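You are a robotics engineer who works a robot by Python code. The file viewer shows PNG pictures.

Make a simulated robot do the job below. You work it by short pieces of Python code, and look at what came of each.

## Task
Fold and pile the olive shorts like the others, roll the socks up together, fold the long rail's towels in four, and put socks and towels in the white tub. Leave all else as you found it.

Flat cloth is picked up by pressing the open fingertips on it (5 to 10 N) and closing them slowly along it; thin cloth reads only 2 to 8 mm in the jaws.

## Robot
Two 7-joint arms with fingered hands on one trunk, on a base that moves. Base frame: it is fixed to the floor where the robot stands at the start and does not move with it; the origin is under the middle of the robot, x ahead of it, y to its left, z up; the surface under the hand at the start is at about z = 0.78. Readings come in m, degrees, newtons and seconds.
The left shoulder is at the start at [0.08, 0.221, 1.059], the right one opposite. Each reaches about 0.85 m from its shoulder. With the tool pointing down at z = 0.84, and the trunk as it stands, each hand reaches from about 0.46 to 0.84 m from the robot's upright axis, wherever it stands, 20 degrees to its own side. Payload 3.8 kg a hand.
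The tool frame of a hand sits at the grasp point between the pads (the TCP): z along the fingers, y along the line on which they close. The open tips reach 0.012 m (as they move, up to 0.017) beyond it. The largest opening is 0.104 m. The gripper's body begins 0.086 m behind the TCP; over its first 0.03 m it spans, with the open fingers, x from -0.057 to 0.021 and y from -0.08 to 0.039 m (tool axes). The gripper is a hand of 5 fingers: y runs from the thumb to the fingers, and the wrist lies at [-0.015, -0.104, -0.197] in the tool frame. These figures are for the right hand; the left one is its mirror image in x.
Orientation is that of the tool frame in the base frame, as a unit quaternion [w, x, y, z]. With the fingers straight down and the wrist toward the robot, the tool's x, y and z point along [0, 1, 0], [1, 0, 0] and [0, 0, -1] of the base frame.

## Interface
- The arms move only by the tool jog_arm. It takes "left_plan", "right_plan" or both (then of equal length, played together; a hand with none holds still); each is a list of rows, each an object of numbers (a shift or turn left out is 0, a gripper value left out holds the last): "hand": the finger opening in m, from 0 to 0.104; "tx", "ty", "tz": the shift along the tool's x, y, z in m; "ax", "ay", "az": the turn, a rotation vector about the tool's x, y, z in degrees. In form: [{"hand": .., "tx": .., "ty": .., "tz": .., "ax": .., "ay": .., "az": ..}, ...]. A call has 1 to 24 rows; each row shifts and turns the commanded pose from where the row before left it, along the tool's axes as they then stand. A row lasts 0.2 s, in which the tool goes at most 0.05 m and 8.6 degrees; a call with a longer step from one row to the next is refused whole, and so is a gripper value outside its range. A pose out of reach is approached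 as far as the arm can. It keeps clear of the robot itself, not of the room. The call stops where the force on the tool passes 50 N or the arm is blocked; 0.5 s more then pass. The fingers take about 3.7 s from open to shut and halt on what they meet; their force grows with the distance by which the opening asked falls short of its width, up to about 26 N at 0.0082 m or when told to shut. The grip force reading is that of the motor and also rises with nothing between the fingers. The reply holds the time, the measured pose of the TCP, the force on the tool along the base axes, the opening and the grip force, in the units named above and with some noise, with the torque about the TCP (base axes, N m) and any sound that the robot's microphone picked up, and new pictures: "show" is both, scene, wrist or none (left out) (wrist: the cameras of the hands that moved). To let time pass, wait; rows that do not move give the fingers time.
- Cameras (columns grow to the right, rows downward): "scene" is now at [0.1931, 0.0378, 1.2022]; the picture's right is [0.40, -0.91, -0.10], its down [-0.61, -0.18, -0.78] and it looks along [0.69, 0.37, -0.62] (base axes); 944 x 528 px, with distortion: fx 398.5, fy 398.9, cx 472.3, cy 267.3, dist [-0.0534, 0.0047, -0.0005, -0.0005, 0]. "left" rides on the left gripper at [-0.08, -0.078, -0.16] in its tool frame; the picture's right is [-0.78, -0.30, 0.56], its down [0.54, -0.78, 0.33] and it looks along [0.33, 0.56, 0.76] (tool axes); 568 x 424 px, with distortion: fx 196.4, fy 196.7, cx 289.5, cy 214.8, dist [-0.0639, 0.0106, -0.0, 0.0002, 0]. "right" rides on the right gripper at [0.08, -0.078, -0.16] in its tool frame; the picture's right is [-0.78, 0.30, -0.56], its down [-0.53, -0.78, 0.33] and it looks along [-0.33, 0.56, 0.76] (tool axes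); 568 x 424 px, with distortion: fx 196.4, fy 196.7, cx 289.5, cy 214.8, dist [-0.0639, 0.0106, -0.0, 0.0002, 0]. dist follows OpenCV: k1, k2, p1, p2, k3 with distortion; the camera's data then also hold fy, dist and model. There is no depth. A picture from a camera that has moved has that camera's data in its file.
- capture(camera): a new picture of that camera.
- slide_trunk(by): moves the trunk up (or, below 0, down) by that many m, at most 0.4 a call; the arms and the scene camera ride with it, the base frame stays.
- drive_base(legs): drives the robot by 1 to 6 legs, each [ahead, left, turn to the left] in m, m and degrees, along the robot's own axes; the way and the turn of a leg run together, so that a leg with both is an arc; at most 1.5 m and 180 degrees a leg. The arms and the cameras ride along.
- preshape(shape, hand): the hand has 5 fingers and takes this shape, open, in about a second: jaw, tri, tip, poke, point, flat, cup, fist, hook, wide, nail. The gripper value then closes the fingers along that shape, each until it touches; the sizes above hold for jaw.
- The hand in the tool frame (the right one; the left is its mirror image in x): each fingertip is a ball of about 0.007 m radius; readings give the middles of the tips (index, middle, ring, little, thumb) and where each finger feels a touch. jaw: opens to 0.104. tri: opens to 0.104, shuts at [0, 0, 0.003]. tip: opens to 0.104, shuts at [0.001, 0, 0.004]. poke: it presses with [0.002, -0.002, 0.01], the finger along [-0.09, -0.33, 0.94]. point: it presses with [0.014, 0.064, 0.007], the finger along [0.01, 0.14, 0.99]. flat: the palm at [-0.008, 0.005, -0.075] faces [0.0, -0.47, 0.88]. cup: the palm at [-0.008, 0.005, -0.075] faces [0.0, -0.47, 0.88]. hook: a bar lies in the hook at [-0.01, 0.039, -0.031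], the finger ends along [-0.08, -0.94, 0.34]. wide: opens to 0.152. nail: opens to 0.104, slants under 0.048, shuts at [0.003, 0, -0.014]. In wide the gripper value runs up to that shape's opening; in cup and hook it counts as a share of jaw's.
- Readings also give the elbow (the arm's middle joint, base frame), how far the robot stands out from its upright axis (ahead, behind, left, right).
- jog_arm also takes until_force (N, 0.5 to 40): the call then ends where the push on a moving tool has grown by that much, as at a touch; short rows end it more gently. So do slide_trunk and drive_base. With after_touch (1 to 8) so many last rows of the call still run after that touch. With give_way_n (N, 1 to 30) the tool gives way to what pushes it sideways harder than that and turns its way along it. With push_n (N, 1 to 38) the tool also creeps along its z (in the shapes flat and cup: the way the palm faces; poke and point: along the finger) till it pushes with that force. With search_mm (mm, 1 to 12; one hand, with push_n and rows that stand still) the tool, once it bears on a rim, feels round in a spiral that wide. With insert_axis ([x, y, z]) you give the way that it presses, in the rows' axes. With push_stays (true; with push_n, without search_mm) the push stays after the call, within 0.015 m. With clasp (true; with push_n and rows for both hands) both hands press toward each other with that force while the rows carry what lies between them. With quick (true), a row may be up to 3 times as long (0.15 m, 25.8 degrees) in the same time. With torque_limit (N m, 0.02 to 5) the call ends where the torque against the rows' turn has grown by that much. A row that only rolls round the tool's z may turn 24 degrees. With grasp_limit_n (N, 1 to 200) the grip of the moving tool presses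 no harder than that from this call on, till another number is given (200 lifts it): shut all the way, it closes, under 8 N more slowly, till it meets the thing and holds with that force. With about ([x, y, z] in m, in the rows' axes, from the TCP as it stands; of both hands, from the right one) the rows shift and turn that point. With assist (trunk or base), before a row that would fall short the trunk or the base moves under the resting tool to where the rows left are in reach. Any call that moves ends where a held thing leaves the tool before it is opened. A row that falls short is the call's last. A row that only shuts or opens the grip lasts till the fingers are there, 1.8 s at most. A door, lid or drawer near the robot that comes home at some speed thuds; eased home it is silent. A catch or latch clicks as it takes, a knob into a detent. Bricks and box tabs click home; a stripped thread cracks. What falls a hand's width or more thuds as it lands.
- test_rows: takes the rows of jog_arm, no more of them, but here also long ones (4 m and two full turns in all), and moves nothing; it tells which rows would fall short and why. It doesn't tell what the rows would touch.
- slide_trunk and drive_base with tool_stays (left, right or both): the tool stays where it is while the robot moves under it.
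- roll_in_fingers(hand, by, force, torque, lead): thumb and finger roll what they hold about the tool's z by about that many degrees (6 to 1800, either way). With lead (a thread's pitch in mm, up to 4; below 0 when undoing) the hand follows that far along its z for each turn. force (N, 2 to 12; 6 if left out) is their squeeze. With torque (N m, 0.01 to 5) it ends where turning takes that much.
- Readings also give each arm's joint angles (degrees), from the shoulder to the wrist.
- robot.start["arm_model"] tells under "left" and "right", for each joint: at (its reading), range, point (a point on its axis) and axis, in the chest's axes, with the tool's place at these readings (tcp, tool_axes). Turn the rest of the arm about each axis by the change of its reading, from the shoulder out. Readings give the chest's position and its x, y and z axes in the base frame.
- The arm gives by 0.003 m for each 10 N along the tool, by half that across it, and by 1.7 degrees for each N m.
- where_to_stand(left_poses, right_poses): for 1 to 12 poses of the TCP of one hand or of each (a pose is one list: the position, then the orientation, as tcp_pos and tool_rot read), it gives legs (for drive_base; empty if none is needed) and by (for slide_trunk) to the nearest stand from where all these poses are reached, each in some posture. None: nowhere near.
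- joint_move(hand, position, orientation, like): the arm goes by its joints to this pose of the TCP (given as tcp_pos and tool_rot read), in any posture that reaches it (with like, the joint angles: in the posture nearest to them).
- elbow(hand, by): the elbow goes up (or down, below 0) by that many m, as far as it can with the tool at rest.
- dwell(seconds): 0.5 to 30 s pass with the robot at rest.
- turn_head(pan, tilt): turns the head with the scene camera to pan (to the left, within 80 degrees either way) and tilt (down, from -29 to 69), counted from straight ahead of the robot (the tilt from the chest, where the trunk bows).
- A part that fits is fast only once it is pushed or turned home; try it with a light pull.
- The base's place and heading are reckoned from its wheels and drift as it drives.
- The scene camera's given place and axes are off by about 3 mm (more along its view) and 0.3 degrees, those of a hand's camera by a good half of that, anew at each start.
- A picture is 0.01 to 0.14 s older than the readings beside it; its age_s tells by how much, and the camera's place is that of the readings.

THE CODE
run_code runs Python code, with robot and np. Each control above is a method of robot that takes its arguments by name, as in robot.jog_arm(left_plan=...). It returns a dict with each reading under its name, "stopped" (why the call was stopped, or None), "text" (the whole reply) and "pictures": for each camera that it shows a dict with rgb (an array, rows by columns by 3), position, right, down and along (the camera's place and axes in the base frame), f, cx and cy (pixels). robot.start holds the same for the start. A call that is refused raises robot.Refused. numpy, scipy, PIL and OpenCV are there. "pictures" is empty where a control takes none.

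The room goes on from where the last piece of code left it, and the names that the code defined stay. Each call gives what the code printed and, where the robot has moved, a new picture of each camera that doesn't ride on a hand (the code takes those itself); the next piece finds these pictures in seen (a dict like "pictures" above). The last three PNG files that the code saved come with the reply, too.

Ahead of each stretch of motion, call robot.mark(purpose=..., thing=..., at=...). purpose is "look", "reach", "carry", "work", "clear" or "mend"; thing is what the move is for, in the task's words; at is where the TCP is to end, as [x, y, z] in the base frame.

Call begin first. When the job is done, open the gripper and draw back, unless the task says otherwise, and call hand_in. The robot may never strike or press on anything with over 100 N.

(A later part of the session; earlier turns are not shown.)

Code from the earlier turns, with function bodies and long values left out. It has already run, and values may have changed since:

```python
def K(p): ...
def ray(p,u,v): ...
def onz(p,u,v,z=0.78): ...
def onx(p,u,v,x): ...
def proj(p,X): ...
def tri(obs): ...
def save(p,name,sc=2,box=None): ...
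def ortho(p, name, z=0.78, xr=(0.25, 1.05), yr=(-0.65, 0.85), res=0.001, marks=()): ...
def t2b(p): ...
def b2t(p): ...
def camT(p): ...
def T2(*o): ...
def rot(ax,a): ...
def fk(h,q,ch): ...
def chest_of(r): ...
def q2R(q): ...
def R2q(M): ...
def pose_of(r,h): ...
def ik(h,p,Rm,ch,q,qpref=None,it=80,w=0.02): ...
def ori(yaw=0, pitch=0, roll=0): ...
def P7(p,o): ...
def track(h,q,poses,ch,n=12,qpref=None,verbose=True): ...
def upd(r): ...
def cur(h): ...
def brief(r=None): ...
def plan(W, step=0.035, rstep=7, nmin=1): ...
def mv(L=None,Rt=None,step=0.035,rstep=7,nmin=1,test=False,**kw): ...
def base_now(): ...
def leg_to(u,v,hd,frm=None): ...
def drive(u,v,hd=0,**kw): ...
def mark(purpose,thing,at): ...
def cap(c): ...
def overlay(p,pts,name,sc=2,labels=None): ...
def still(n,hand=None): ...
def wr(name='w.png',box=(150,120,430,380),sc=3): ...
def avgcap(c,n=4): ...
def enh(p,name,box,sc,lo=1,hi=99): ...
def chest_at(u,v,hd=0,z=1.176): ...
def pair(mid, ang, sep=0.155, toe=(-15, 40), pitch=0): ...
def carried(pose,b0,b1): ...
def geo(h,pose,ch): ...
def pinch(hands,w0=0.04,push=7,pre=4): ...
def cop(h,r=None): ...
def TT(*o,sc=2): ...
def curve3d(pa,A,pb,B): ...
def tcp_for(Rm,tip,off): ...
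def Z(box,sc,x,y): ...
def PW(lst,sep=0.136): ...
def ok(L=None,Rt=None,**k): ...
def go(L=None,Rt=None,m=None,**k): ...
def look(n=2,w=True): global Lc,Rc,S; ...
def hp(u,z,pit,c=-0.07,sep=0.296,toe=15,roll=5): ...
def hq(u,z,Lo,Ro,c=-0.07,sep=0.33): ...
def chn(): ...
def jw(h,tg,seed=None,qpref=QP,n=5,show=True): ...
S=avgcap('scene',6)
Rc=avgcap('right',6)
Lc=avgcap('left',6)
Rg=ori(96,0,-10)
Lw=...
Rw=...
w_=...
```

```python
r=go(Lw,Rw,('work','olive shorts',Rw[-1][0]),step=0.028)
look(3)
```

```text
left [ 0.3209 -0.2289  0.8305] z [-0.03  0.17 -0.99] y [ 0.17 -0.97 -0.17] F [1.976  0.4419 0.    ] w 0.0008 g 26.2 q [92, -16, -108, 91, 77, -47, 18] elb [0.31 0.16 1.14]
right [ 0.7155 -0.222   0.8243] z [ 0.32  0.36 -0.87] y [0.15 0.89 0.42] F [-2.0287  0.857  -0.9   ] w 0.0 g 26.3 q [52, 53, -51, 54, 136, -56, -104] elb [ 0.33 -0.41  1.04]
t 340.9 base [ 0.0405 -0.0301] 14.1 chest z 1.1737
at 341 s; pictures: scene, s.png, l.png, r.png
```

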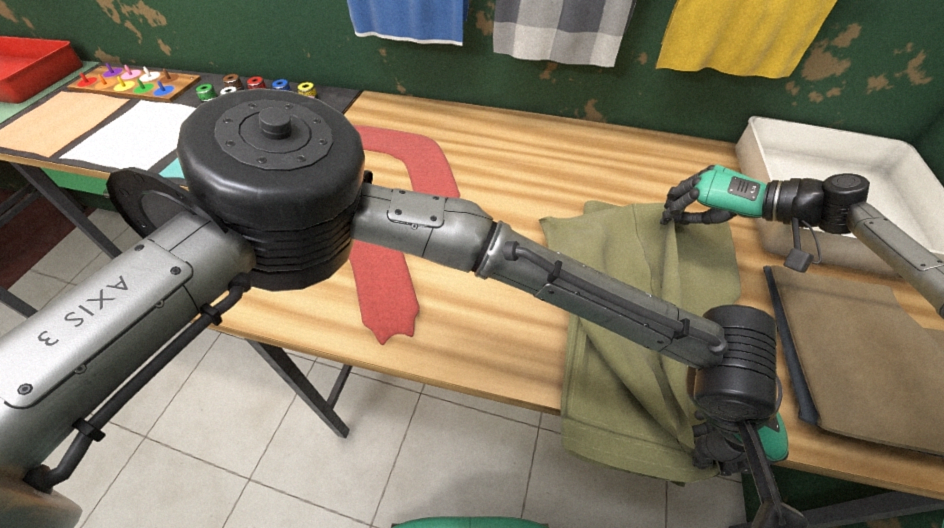

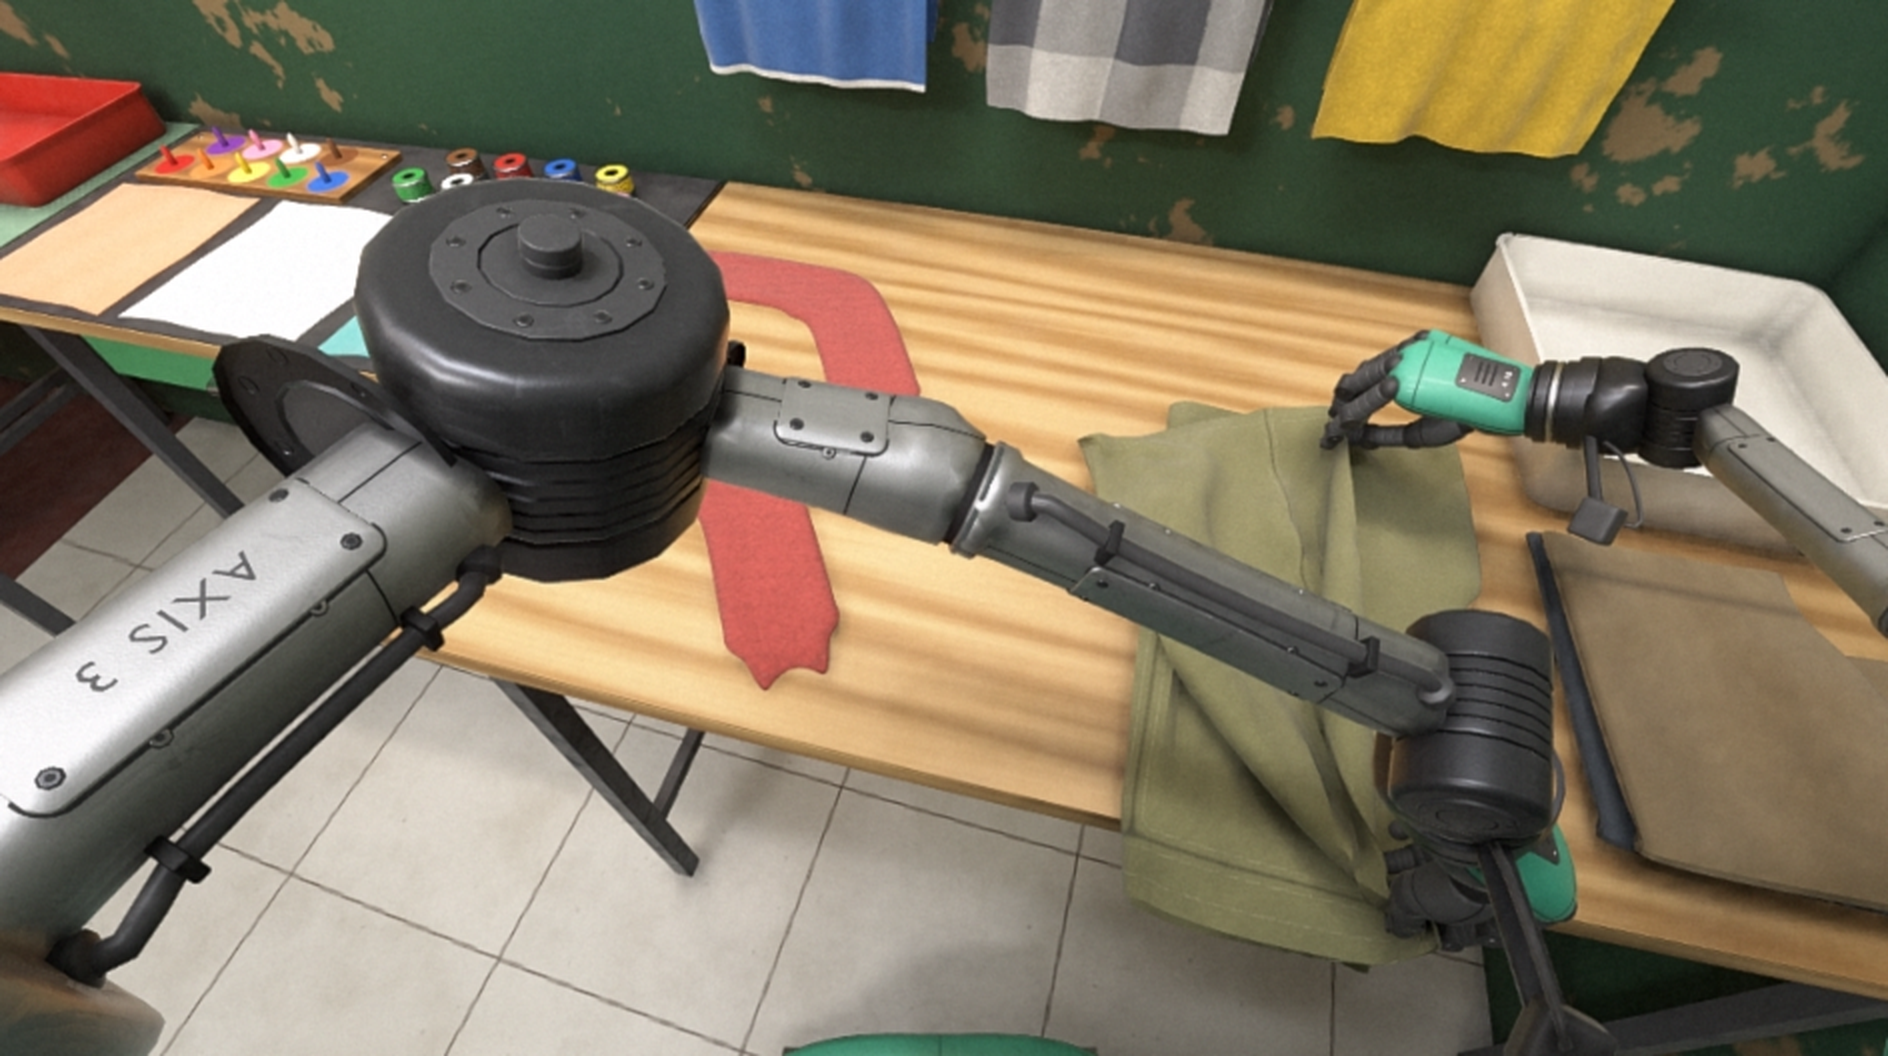

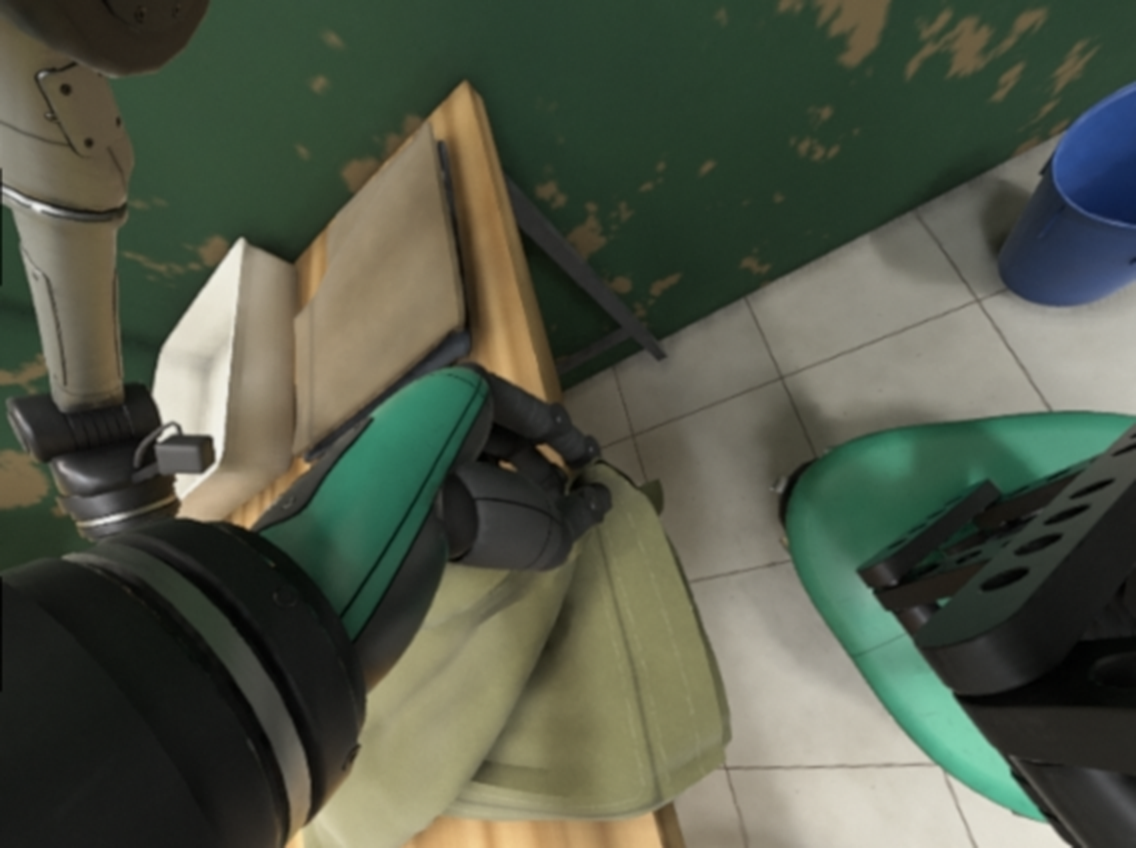

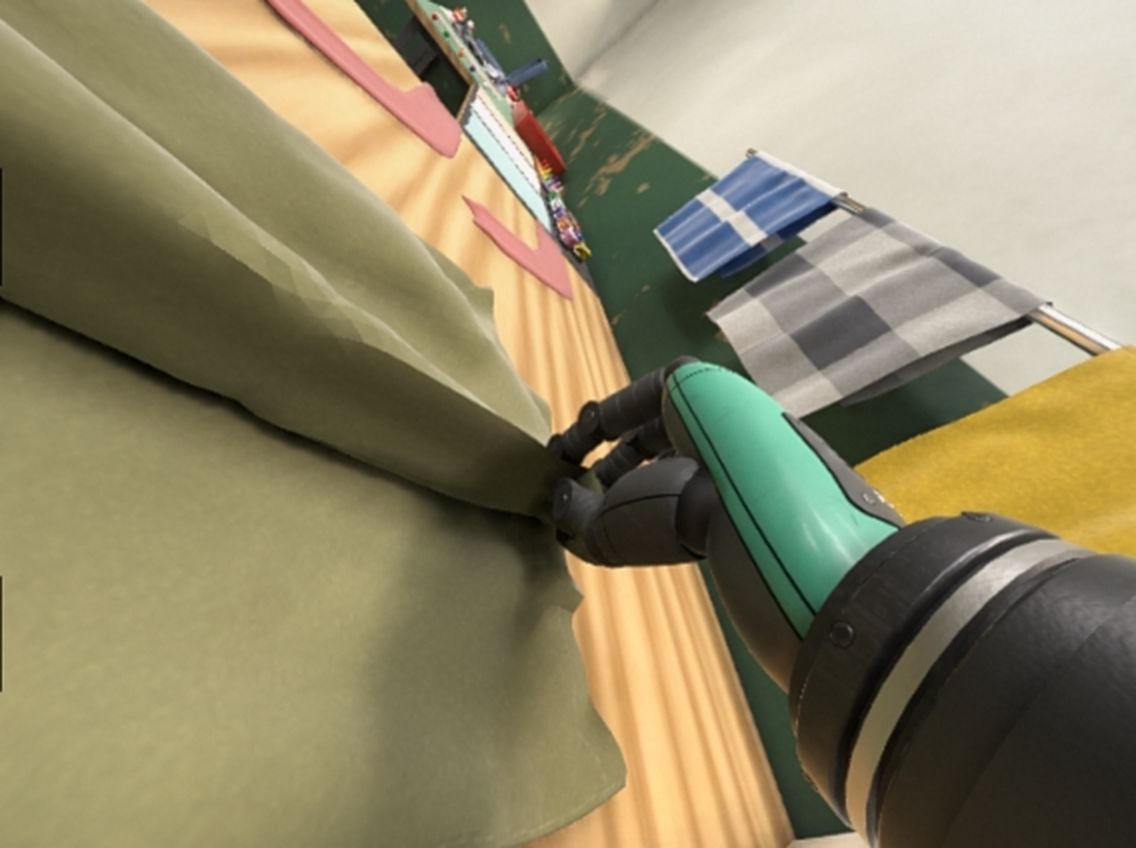

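```python
r=upd(robot.jog_arm(right_plan=still(1,0.035)))
r=go(None,[((0.705,-0.215,0.86),ori(80,18,-13),0.04),((0.715,-0.16,0.87),ori(85,5,-12),0.04)],('reach','olive shorts',(0.73,-0.14,0.80)),step=0.025)
S=avgcap('scene',5);Rc=avgcap('right',5);save(S,'s.png',4,(500,150,820,500));save(Rc,'r.png',2)
ortho(S,'o.png',0.795,(0.28,0.85),(-0.42,0.1),0.0006)
```

```text
left [ 0.3205 -0.2284  0.8304] z [-0.03  0.16 -0.99] y [ 0.17 -0.97 -0.17] F [ 0.1979  0.2467 -0.3   ] w 0.0008 g 26.0 q [92, -16, -108, 91, 77, -47, 18] elb [0.31 0.16 1.14]
right [ 0.7163 -0.1599  0.8698] z [ 0.21  0.07 -0.97] y [0.09 0.99 0.09] F [-0.4098  0.045  -0.5   ] w 0.0398 g 0.1 q [70, 50, -64, 63, 108, -59, -75] elb [ 0.37 -0.39  1.09]
t 343.9 base [ 0.0405 -0.0301] 14.1 chest z 1.1735
at 344 s; pictures: scene, s.png, r.png, o.png
```

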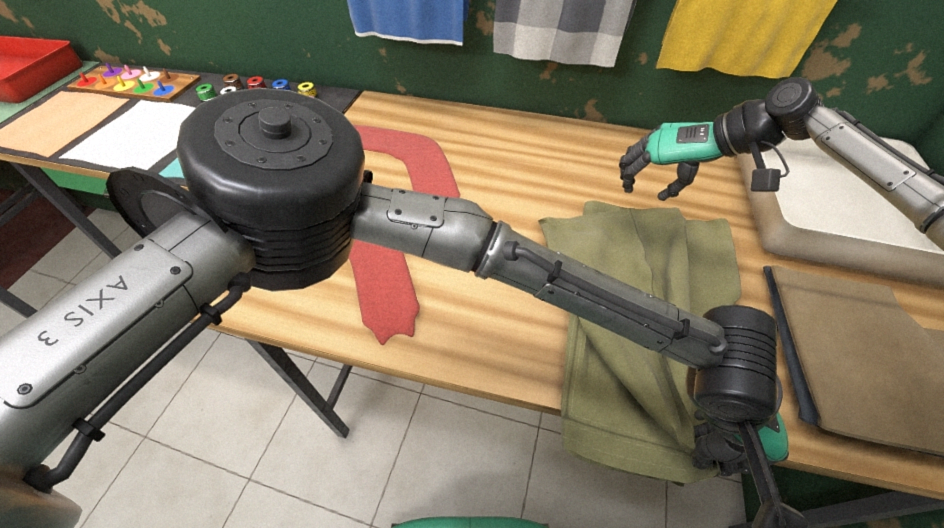

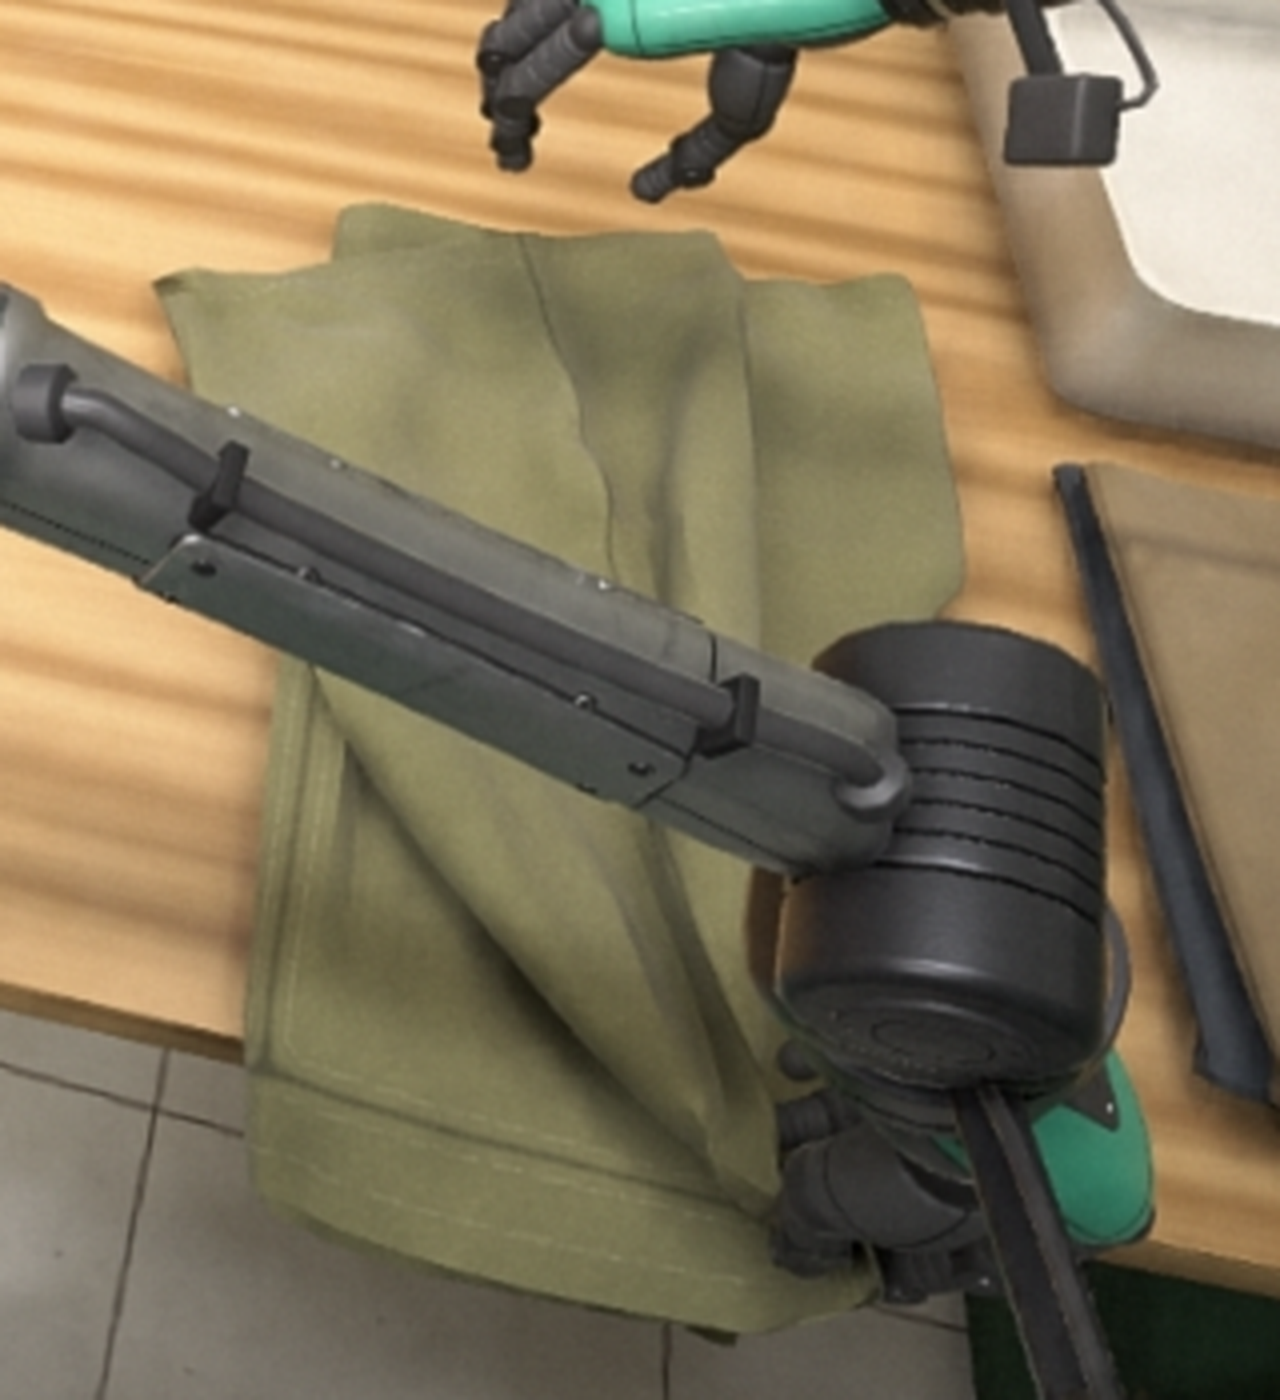

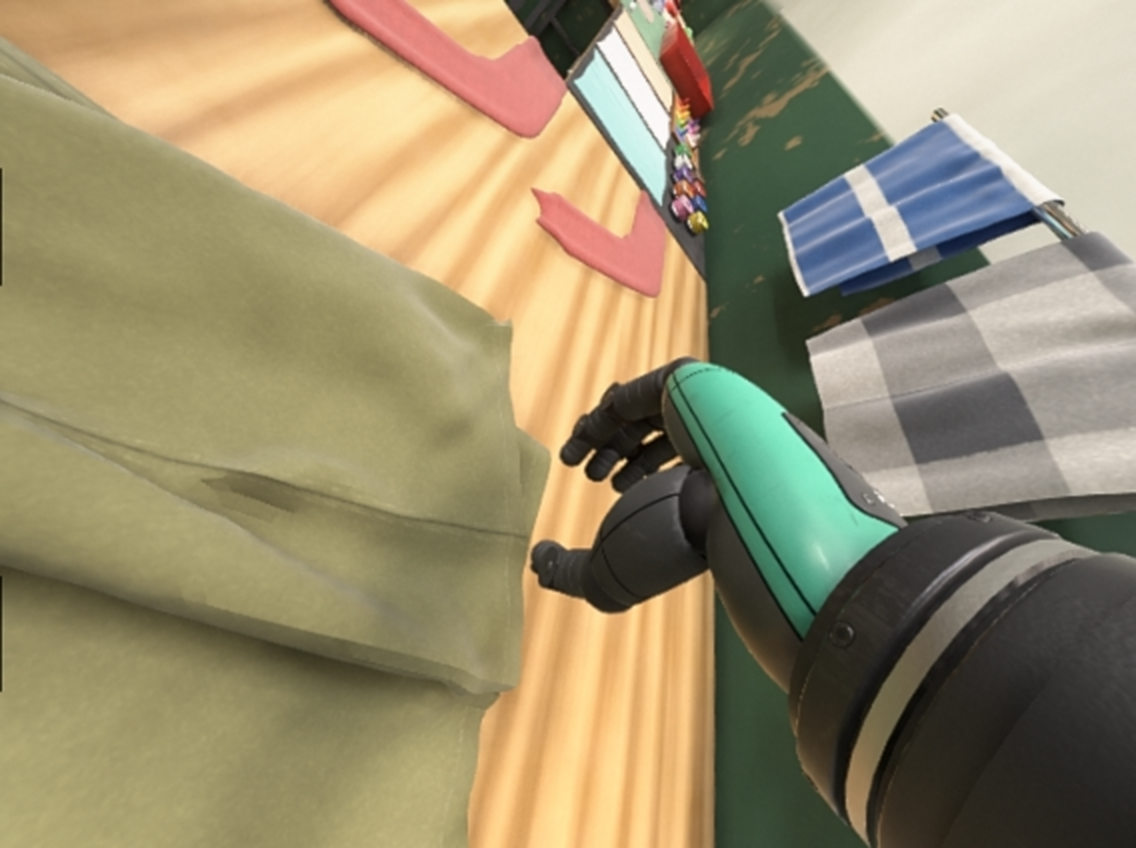

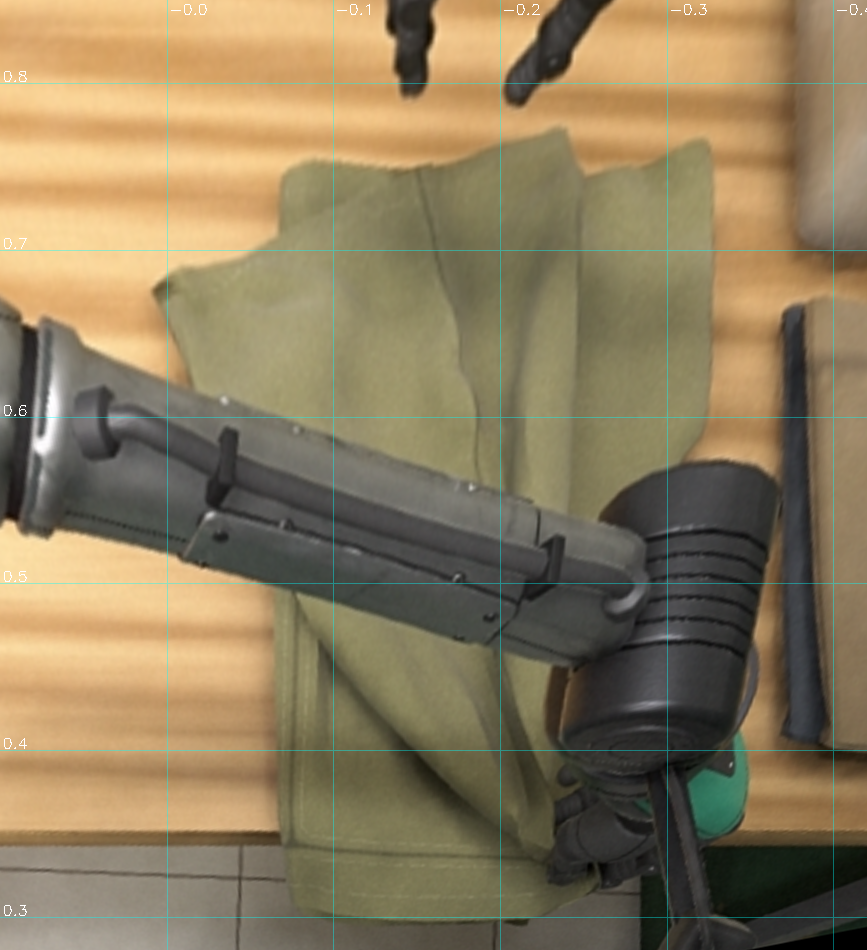

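```python
a=TT((S,1260,417.5),(Rc,527,535));b=TT((S,2*(500+580/4),2*(150+425/4)),(Rc,300,490))
Rg=ori(98,0,-8)
r=go(None,[((0.708,-0.158,0.83),Rg,0.04),((0.708,-0.158,0.800),Rg,0.04)],step=0.022)
r=upd(robot.jog_arm(right_plan=still(2)+[{'hand':x} for x in (0.032,0.024,0.016,0.008,0.0,0.0)],push_n=2.5));brief()
r=go(None,[((0.712,-0.19,0.86),ori(90,5,-10))],('work','olive shorts',(0.73,-0.31,0.82)),step=0.025)
S=avgcap('scene',3);Rc=avgcap('right',3);save(S,'s.png',4,(500,130,820,400));save(Rc,'r.png',2)
```

```text
[ 0.7517 -0.1526  0.7911] [[0.0, 0.1], [0.1, -0.0]]
   [ 0.6234 -0.1796  0.8019] [[3.8, 4.0], [10.2, -4.7]]
left [ 0.3204 -0.2287  0.8304] z [-0.03  0.17 -0.99] y [ 0.17 -0.97 -0.17] F [ 0.4548  0.3649 -0.2   ] w 0.0008 g 25.5 q [92, -16, -108, 91, 77, -47, 18] elb [0.31 0.16 1.14]
right [ 0.7069 -0.158   0.7996] z [ 0.14  0.03 -0.99] y [-0.14  0.99  0.01] F [-0.257  -0.1182 -0.2   ] w 0.0398 g 0.1 q [70, 36, -65, 40, 108, -70, -95] elb [ 0.39 -0.32  1.07]
t 345.3 base [ 0.0405 -0.0301] 14.1 chest z 1.1735
STOPPED: stopped in row 3 (right hand): the held thing left the tool; the commanded pose is now the measured one
left [ 0.3204 -0.2286  0.8304] z [-0.03  0.17 -0.99] y [ 0.17 -0.97 -0.17] F [ 0.4548  0.3649 -0.2   ] w 0.0008 g 25.9 q [92, -16, -108, 91, 77, -47, 18] elb [0.31 0.16 1.14]
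right [ 0.708  -0.1578  0.7959] z [ 0.14  0.02 -0.99] y [-0.14  0.99  0.  ] F [-0.2917 -0.212   0.    ] w 0.0314 g 0.0 q [70, 35, -65, 39, 108, -70, -96] elb [ 0.39 -0.32  1.07]
t 347.0 base [ 0.0405 -0.0301] 14.1 chest z 1.1736
left [ 0.3203 -0.2286  0.8304] z [-0.03  0.17 -0.99] y [ 0.17 -0.97 -0.17] F [ 0.4201  0.2711 -0.2   ] w 0.0008 g 26.0 q [92, -15, -108, 91, 77, -47, 18] elb [0.31 0.16 1.14]
right [ 0.7118 -0.1905  0.8597] z [ 0.17  0.08 -0.98] y [0.   1.   0.08] F [-0.3854 -0.1773 -0.8   ] w 0.033 g 0.0 q [69, 47, -60, 55, 110, -68, -85] elb [ 0.37 -0.38  1.08]
t 348.1 base [ 0.0405 -0.0301] 14.1 chest z 1.1734
at 348 s; pictures: scene, s.png, r.png
```

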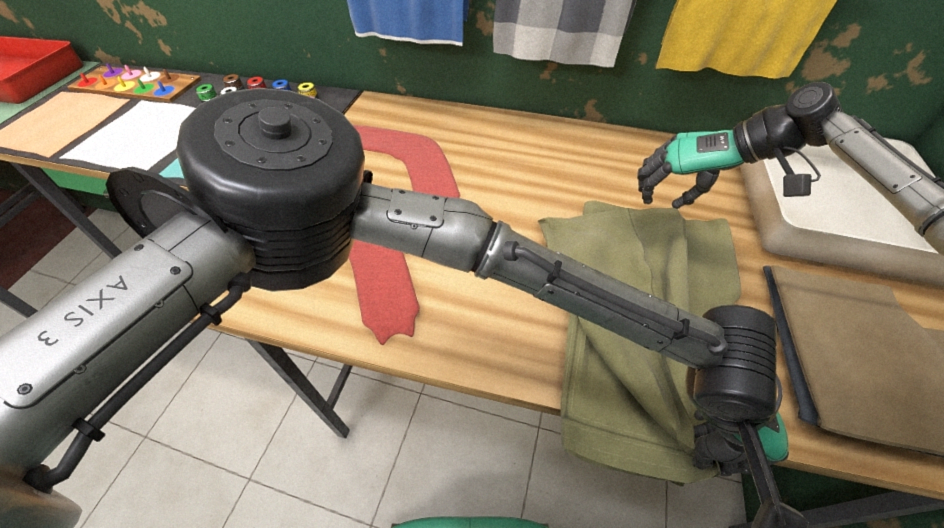

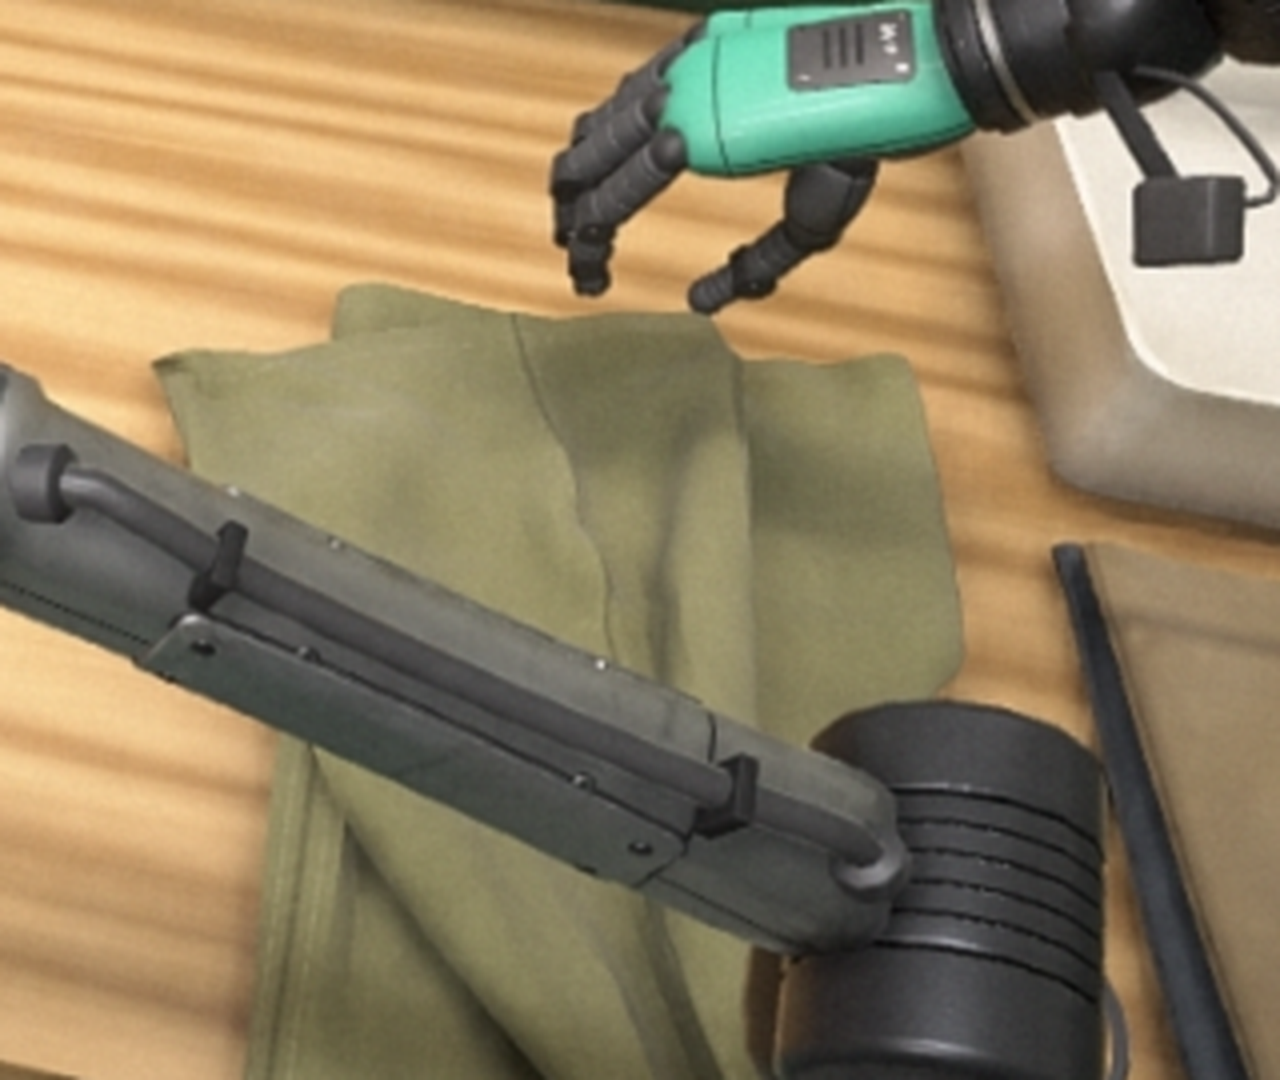

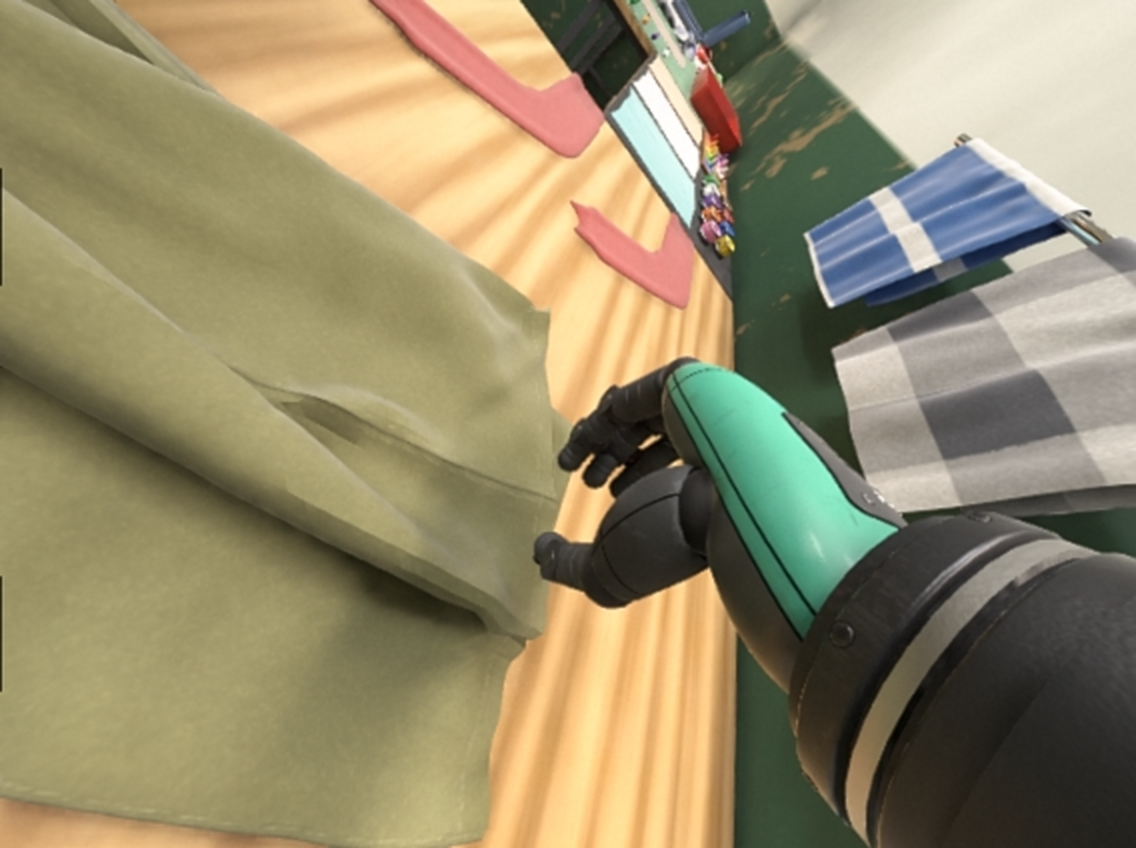

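```python
def pinch2(hands,w0=0.04,push=3,pre=2):
    rows=still(pre)+[{'hand':float(x)} for x in np.arange(w0-0.008,0.003,-0.008)]+still(2,0.0)
    kw=dict(push_n=push) if push else {}
    r=upd(robot.jog_arm(**{h+'_plan':rows for h in hands},**kw))
    for _ in range(2):
        if r['stopped'] and 'left the tool' in r['stopped']:
            w=max(r[h+'_grip_width'] for h in hands)
            rows=[{'hand':float(x)} for x in np.arange(w-0.008,0.003,-0.008)]+still(2,0.0)
            r=upd(robot.jog_arm(**{h+'_plan':rows for h in hands},**kw))
    brief();return r
r=go(None,[((0.708,-0.158,0.825),Rg,0.042),((0.708,-0.158,0.794),Rg,0.042)],('mend','olive shorts'),step=0.022)
r=pinch2(['right'],0.042,3,2)
if r['right_grip_width']<0.012:
    r=go(None,[((0.712,-0.19,0.86),ori(90,5,-10))],('work','olive shorts',(0.73,-0.31,0.82)),step=0.025)
S=avgcap('scene',3);Rc=avgcap('right',3);save(S,'s.png',4,(500,130,820,400));save(Rc,'r.png',2)
```

```text
left [ 0.3203 -0.2284  0.8305] z [-0.03  0.17 -0.99] y [ 0.17 -0.97 -0.17] F [ 0.361   0.3996 -0.1   ] w 0.0008 g 25.8 q [92, -16, -108, 91, 77, -47, 18] elb [0.31 0.16 1.14]
right [ 0.7077 -0.1572  0.7945] z [ 0.14  0.02 -0.99] y [-0.14  0.99  0.  ] F [-0.3508 -0.0835  1.    ] w 0.0417 g 0.2 q [69, 34, -62, 38, 106, -71, -96] elb [ 0.39 -0.32  1.06]
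t 349.6 base [ 0.0405 -0.0301] 14.1 chest z 1.1734
left [ 0.3201 -0.2285  0.8305] z [-0.03  0.17 -0.99] y [ 0.17 -0.97 -0.17] F [ 0.361   0.3996 -0.1   ] w 0.0008 g 25.7 q [92, -16, -108, 91, 77, -47, 18] elb [0.31 0.16 1.14]
right [ 0.7086 -0.1566  0.7926] z [ 0.14  0.03 -0.99] y [-0.14  0.99  0.01] F [ 1.1602 -0.3225  3.8   ] w 0.0076 g 26.2 q [69, 34, -62, 38, 105, -71, -96] elb [ 0.39 -0.32  1.06]
t 353.9 base [ 0.0405 -0.0301] 14.1 chest z 1.1734
left [ 0.3202 -0.2287  0.8304] z [-0.03  0.17 -0.99] y [ 0.17 -0.97 -0.17] F [ 0.2917  0.212  -0.4   ] w 0.0008 g 25.9 q [92, -15, -108, 91, 77, -47, 18] elb [0.31 0.16 1.14]
right [ 0.7115 -0.1908  0.8582] z [ 0.17  0.08 -0.98] y [-0.    1.    0.08] F [-0.2917 -0.212  -0.6   ] w 0.005 g 26.1 q [67, 47, -56, 54, 108, -69, -86] elb [ 0.37 -0.38  1.08]
t 355.3 base [ 0.0403 -0.0302] 14.1 chest z 1.1734
at 356 s; pictures: scene, s.png, r.png
```

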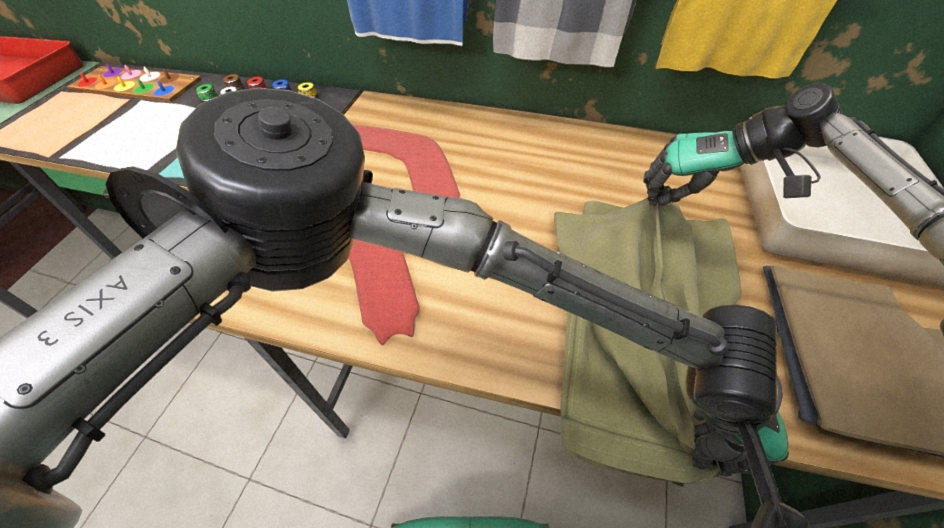

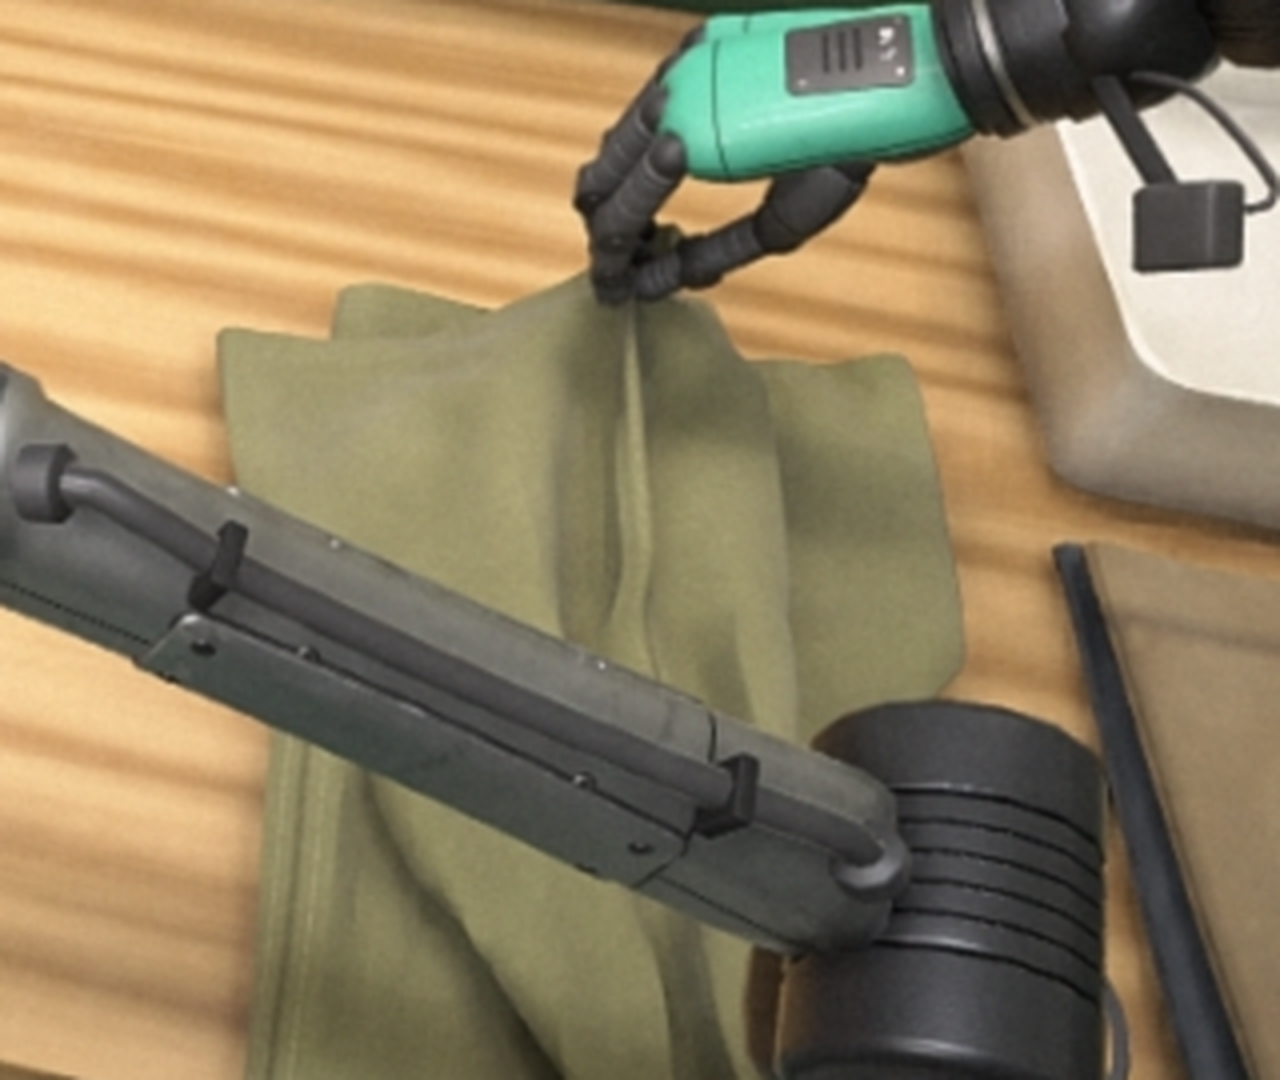

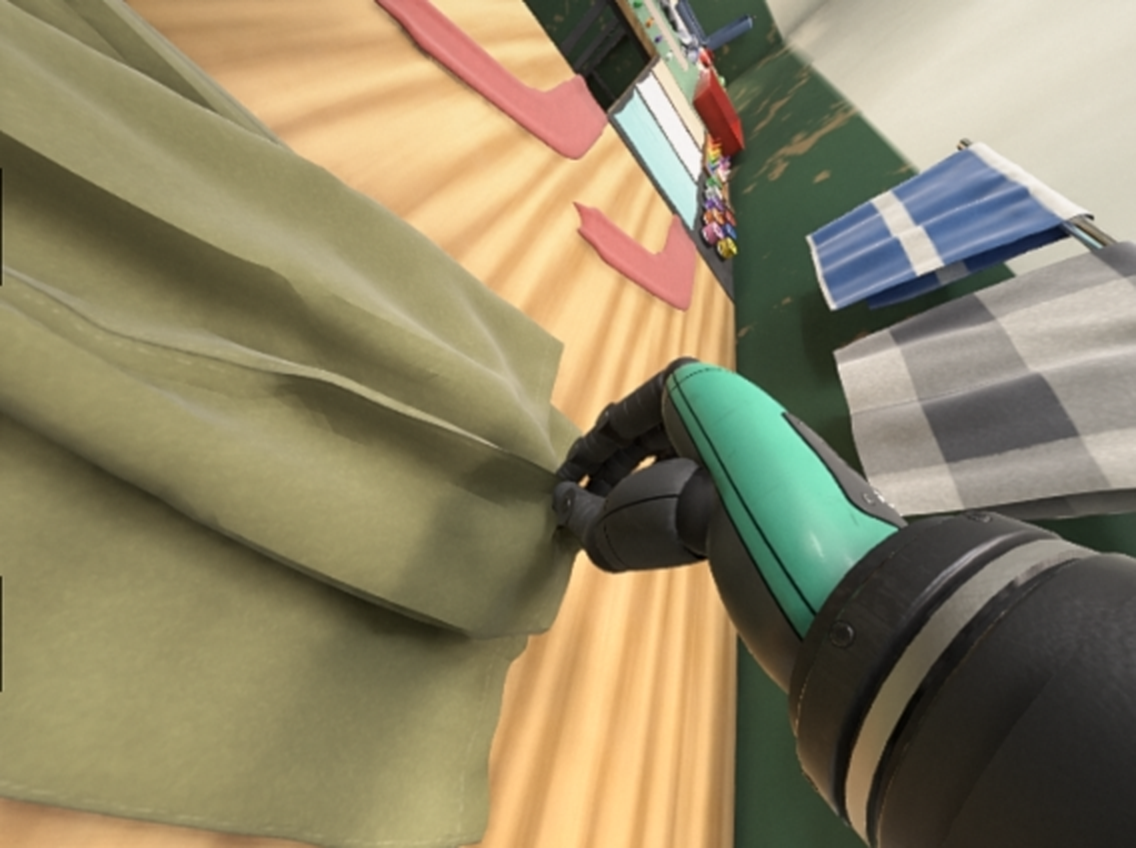

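```python
r=go(None,[((0.712,-0.22,0.92),ori(80,8,-10)),((0.712,-0.285,0.885),ori(68,12,-8)),((0.712,-0.322,0.828),ori(60,14,-5))],step=0.025)
S=avgcap('scene',4);Rc=avgcap('right',3);save(S,'s.png',4,(500,150,820,500));save(Rc,'r.png',2)
ortho(S,'o.png',0.79,(0.28,0.85),(-0.42,0.1),0.0006)
```

```text
left [ 0.3203 -0.2287  0.8304] z [-0.03  0.17 -0.99] y [ 0.17 -0.97 -0.17] F [ 0.1632  0.1529 -0.4   ] w 0.0008 g 26.0 q [92, -15, -108, 91, 77, -47, 18] elb [0.31 0.16 1.14]
right [ 0.7114 -0.3221  0.8281] z [ 0.2   0.17 -0.97] y [0.49 0.84 0.24] F [-0.4445 -0.0488 -0.6   ] w 0.0014 g 25.4 q [50, 61, -48, 57, 122, -53, -79] elb [ 0.31 -0.44  1.07]
t 358.1 base [ 0.0405 -0.0301] 14.1 chest z 1.1731
at 358 s; pictures: scene, s.png, r.png, o.png
```

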